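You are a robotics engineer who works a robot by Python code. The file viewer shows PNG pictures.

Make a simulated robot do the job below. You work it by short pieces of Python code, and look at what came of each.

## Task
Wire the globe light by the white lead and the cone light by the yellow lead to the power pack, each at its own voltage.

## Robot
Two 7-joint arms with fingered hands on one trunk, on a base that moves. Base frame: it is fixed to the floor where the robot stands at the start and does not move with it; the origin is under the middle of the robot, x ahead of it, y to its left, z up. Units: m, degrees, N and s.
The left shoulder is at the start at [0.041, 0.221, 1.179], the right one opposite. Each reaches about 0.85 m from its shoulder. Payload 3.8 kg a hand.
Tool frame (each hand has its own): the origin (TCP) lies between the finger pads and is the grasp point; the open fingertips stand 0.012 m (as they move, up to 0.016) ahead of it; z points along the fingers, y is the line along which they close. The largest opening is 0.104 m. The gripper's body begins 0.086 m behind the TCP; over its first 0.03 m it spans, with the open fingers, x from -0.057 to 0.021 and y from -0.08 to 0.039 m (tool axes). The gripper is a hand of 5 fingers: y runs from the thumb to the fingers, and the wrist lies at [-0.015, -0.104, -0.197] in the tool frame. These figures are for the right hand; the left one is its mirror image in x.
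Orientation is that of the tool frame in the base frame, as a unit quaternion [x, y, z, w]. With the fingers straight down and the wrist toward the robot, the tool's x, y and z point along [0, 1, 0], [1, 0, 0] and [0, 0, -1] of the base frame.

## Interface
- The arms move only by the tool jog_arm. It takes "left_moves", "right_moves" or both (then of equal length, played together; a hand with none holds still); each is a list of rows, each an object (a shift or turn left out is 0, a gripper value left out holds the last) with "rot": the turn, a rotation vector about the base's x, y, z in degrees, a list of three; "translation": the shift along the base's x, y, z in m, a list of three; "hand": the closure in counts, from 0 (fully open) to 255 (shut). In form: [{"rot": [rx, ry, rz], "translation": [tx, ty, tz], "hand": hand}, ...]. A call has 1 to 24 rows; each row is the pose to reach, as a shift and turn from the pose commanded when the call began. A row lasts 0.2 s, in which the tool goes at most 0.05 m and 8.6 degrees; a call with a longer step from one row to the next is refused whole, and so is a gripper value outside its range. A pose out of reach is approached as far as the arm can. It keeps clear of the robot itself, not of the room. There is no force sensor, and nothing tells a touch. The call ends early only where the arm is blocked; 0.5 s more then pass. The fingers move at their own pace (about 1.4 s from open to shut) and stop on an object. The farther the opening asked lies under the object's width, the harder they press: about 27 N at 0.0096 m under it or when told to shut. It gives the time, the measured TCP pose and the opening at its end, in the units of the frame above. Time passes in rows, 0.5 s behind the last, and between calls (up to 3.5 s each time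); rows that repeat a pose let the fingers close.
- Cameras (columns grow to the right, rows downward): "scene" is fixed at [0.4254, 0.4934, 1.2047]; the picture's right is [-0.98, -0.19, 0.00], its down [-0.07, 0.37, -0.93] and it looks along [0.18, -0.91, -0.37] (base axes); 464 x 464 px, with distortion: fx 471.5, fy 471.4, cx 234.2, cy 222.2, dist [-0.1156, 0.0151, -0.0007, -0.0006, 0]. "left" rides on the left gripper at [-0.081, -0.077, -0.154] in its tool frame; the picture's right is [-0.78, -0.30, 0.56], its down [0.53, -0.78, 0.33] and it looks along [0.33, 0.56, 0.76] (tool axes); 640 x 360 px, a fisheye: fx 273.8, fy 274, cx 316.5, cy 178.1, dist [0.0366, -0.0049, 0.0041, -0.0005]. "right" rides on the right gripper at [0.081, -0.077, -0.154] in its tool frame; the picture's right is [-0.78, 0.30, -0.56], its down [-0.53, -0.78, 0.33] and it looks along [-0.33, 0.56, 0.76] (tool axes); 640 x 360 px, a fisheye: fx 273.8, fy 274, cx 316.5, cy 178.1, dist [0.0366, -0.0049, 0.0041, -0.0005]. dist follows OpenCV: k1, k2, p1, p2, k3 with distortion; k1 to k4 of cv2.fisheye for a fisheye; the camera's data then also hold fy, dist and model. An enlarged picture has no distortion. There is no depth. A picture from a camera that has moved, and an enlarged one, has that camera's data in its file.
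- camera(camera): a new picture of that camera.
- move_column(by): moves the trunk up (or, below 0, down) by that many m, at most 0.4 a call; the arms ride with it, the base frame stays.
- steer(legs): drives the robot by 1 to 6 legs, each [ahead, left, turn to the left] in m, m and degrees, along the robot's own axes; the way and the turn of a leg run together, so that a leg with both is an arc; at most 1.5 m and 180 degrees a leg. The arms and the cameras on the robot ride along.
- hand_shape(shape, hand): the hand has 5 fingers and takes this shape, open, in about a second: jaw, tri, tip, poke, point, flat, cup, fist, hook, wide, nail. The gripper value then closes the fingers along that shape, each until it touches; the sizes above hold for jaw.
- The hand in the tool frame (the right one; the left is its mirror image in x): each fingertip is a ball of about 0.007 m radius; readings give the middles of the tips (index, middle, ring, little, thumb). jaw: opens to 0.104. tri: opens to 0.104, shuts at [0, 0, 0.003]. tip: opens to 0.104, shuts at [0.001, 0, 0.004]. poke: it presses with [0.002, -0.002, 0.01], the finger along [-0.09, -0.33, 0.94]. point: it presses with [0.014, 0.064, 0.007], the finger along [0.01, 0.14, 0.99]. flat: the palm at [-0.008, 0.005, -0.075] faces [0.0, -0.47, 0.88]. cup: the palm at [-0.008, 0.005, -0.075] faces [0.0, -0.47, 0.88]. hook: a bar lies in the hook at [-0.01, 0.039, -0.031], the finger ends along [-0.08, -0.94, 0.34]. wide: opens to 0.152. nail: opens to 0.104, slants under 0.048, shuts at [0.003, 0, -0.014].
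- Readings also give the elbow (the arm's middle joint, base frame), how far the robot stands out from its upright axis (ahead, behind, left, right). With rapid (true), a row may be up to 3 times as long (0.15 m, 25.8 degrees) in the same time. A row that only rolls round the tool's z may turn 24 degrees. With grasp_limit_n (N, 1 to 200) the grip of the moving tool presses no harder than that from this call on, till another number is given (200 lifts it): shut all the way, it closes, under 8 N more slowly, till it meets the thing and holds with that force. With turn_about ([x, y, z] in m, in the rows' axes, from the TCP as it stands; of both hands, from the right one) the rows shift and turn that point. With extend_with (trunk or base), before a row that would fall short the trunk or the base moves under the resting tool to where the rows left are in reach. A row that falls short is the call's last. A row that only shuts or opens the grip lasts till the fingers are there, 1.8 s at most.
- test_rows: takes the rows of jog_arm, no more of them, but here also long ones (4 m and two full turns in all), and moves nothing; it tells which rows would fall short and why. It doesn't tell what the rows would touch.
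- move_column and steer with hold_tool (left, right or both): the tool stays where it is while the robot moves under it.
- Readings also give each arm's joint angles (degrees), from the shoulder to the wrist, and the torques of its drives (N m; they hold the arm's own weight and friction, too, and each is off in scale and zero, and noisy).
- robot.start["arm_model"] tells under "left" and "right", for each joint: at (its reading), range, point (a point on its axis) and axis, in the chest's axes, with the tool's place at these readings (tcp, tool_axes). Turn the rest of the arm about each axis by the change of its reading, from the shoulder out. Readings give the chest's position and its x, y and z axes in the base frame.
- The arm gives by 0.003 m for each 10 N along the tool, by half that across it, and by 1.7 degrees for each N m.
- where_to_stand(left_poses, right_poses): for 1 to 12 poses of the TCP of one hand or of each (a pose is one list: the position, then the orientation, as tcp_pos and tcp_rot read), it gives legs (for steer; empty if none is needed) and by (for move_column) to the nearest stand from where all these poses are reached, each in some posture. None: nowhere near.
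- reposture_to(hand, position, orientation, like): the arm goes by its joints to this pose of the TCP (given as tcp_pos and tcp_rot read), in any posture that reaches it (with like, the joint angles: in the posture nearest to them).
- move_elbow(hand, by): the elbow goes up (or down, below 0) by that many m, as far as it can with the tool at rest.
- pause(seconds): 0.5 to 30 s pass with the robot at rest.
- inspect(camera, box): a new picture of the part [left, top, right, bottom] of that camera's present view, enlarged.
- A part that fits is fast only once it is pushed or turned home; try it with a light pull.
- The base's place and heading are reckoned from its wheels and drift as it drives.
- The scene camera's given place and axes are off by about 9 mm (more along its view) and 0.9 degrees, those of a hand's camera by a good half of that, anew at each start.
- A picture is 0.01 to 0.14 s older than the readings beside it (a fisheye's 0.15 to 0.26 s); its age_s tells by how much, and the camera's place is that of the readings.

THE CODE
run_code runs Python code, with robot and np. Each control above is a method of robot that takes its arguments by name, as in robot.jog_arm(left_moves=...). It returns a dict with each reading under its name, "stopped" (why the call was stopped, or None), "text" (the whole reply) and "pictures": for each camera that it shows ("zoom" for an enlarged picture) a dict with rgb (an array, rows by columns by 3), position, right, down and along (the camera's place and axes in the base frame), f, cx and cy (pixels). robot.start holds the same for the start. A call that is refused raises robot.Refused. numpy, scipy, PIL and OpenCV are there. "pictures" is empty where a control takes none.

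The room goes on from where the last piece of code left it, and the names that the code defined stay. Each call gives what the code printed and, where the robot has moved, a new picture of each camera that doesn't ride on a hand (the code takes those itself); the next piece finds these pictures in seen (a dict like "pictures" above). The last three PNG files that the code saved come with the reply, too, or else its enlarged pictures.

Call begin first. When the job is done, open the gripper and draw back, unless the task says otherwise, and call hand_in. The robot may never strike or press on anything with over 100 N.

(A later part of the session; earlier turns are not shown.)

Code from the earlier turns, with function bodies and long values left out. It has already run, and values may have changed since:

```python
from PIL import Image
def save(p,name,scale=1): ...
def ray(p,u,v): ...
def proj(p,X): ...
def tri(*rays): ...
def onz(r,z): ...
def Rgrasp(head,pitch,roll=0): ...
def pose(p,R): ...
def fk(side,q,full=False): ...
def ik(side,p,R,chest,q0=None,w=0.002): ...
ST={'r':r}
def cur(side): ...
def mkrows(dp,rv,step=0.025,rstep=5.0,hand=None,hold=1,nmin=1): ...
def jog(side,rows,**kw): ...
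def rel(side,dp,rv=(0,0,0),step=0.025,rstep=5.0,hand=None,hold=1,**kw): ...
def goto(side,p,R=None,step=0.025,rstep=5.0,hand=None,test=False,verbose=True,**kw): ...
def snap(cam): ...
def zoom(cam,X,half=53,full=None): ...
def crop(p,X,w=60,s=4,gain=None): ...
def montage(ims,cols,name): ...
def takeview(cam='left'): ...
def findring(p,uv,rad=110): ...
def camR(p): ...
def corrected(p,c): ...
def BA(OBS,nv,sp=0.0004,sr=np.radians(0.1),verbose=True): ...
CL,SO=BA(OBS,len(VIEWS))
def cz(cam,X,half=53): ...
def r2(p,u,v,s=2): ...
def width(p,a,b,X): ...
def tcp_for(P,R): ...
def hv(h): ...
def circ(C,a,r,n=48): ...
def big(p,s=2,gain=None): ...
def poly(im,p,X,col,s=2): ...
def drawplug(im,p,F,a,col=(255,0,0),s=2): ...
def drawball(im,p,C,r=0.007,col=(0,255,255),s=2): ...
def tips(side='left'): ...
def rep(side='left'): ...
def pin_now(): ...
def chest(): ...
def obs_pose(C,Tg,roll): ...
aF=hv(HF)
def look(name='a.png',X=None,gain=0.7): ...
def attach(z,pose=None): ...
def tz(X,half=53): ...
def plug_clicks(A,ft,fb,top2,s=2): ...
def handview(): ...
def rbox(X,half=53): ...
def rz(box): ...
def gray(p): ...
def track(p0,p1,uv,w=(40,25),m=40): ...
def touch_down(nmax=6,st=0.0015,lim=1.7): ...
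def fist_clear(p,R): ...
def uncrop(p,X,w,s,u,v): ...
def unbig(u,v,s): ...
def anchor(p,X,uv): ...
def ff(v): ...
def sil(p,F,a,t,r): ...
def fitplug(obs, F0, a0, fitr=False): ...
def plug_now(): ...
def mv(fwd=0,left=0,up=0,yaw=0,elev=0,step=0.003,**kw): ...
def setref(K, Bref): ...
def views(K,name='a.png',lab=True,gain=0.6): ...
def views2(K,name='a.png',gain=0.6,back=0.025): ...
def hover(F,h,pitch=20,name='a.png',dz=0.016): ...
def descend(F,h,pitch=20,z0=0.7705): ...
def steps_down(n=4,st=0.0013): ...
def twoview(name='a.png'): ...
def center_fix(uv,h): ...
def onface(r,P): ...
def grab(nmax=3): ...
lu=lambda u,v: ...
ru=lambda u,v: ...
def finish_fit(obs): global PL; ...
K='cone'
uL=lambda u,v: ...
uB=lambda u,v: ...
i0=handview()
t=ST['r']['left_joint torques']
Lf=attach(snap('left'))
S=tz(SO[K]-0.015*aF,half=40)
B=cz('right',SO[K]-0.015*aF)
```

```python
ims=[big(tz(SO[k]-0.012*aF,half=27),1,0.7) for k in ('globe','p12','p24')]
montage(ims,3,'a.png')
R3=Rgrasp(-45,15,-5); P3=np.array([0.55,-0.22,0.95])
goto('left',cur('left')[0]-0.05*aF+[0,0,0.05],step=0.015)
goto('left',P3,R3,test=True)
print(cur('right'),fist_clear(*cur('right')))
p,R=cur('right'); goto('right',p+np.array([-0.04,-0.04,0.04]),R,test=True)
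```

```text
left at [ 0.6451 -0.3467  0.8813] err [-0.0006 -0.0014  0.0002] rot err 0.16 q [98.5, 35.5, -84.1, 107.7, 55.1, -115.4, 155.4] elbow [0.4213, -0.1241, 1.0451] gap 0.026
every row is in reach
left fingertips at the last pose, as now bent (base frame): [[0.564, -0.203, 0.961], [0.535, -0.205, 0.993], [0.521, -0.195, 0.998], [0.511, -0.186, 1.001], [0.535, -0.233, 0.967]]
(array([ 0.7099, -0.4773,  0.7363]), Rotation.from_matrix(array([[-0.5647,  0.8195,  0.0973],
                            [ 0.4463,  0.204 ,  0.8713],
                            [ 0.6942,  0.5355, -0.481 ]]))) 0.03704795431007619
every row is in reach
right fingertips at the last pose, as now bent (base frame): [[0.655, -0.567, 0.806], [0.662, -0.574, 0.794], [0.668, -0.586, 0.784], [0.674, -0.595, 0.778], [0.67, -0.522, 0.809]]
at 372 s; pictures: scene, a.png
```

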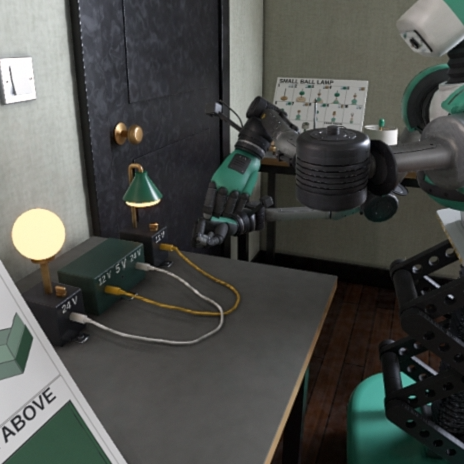

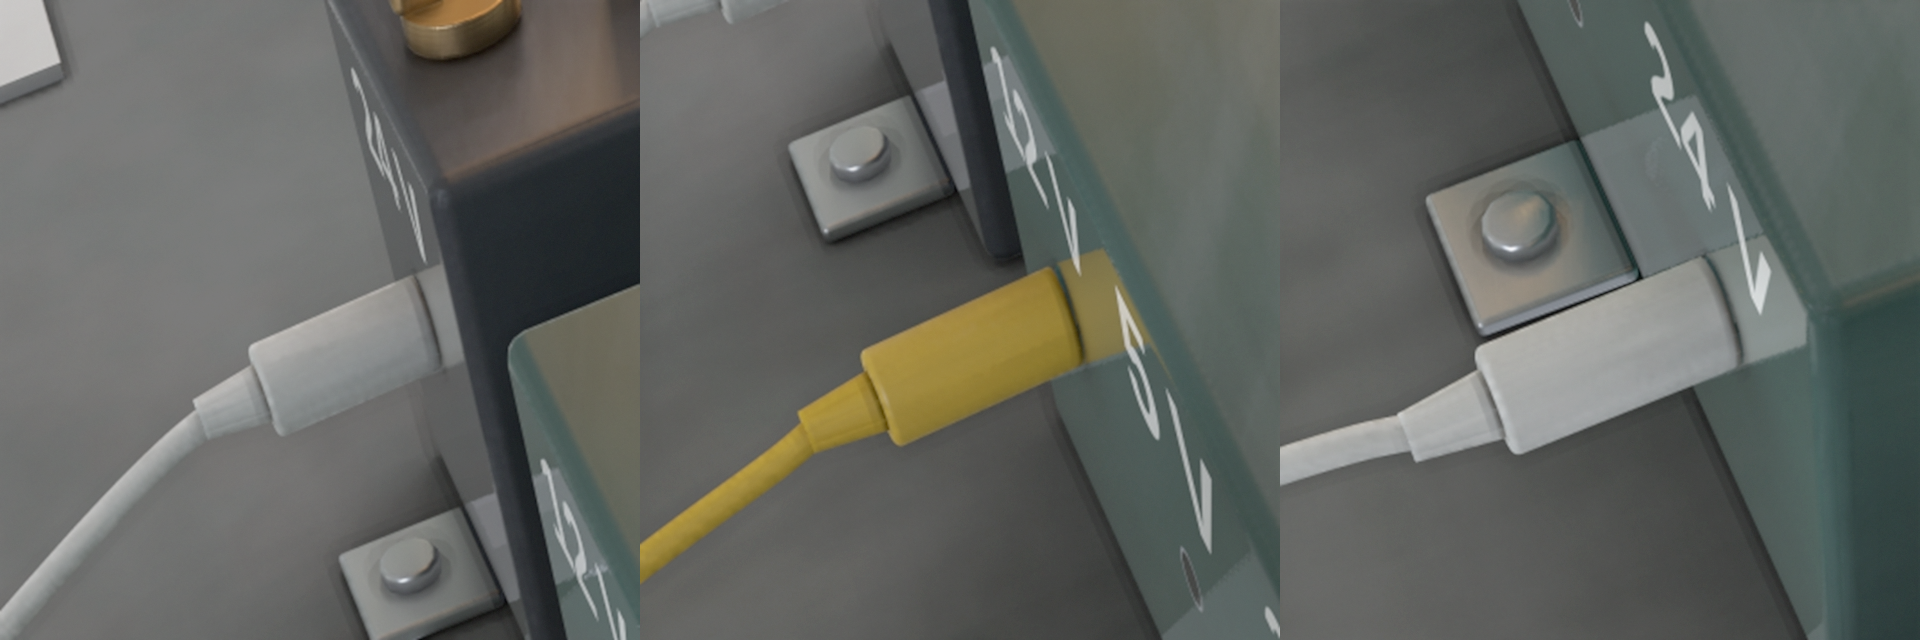

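```python
goto('left',P3,R3,step=0.02,rstep=4)
p,R=cur('right'); goto('right',p+np.array([-0.04,-0.04,0.04]),R,step=0.015)
p,R=cur('right'); goto('right',p+np.array([-0.08,-0.01,0.12]),R,step=0.02)
for hnd in ('left','right'):
    r=robot.hand_shape(shape='jaw',hand=hnd); ST['r']=r; print(r['stopped'])
r=robot.jog_arm(left_moves=[{'hand':0}],right_moves=[{'hand':0}]); ST['r']=r
r=robot.pause(seconds=5); ST['r']=r
print(r['left_tcp_pos'],r['left_finger_gap'],r['right_tcp_pos'],r['right_finger_gap'],r['stopped'])
Z=robot.inspect(camera='scene',box=[5,150,265,380])['pictures']['zoom']; Image.fromarray(big(Z,2,0.8)).save('a.png')
Lf=snap('left'); Image.fromarray(big(Lf,2,0.8)).save('b.png')
```

```text
left at [ 0.5503 -0.2203  0.9507] err [ 0.0003 -0.0003  0.0007] rot err 0.04 q [107.7, 81.6, -77.9, 136.6, 68.0, -92.9, 102.5] elbow [0.2341, 0.014, 1.0773] gap 0.026
right at [ 0.6674 -0.519   0.775 ] err [-0.0024 -0.0018 -0.0012] rot err 0.0 q [26.1, 21.2, -19.6, 89.8, 101.9, -37.7, -33.4] elbow [0.2567, -0.8114, 0.8037] gap 0.0958
right at [ 0.5882 -0.5286  0.8962] err [0.0008 0.0004 0.0012] rot err 0.0 q [18.9, 39.2, -17.6, 122.0, 85.8, -30.3, 2.6] elbow [0.2206, -0.8889, 0.8408] gap 0.0958
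None
None
[0.5502, -0.2202, 0.9508] 0.0951 [0.5884, -0.5275, 0.8972] 0.0968 None
at 388 s; pictures: scene, a.png, b.png
```

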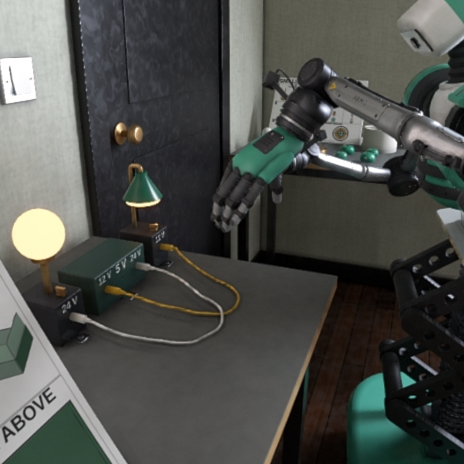

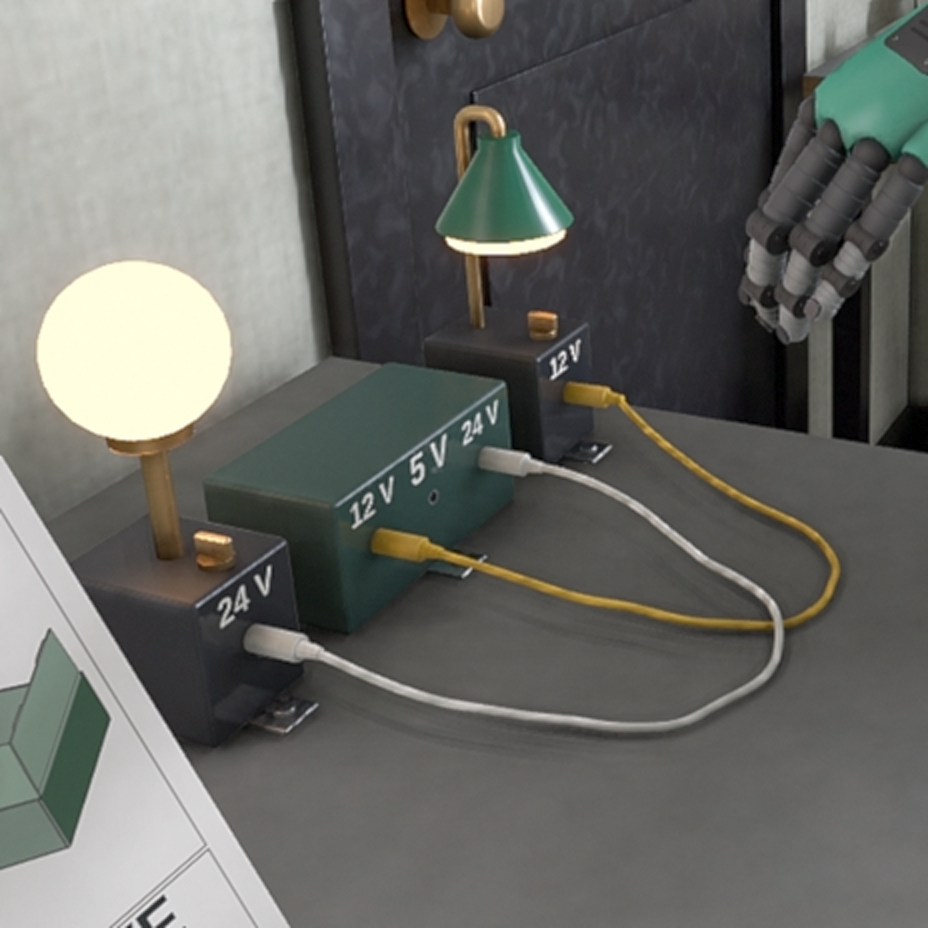

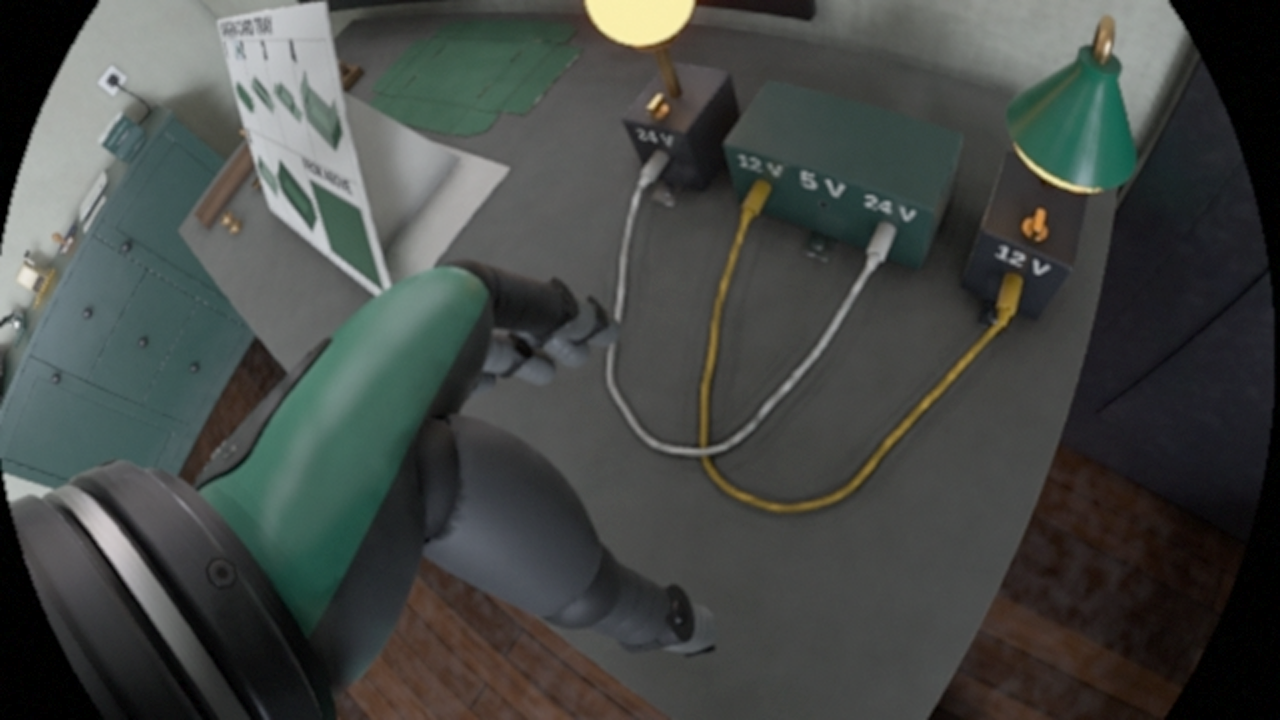

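Request:
hand_in()

```text
Handed in.
```

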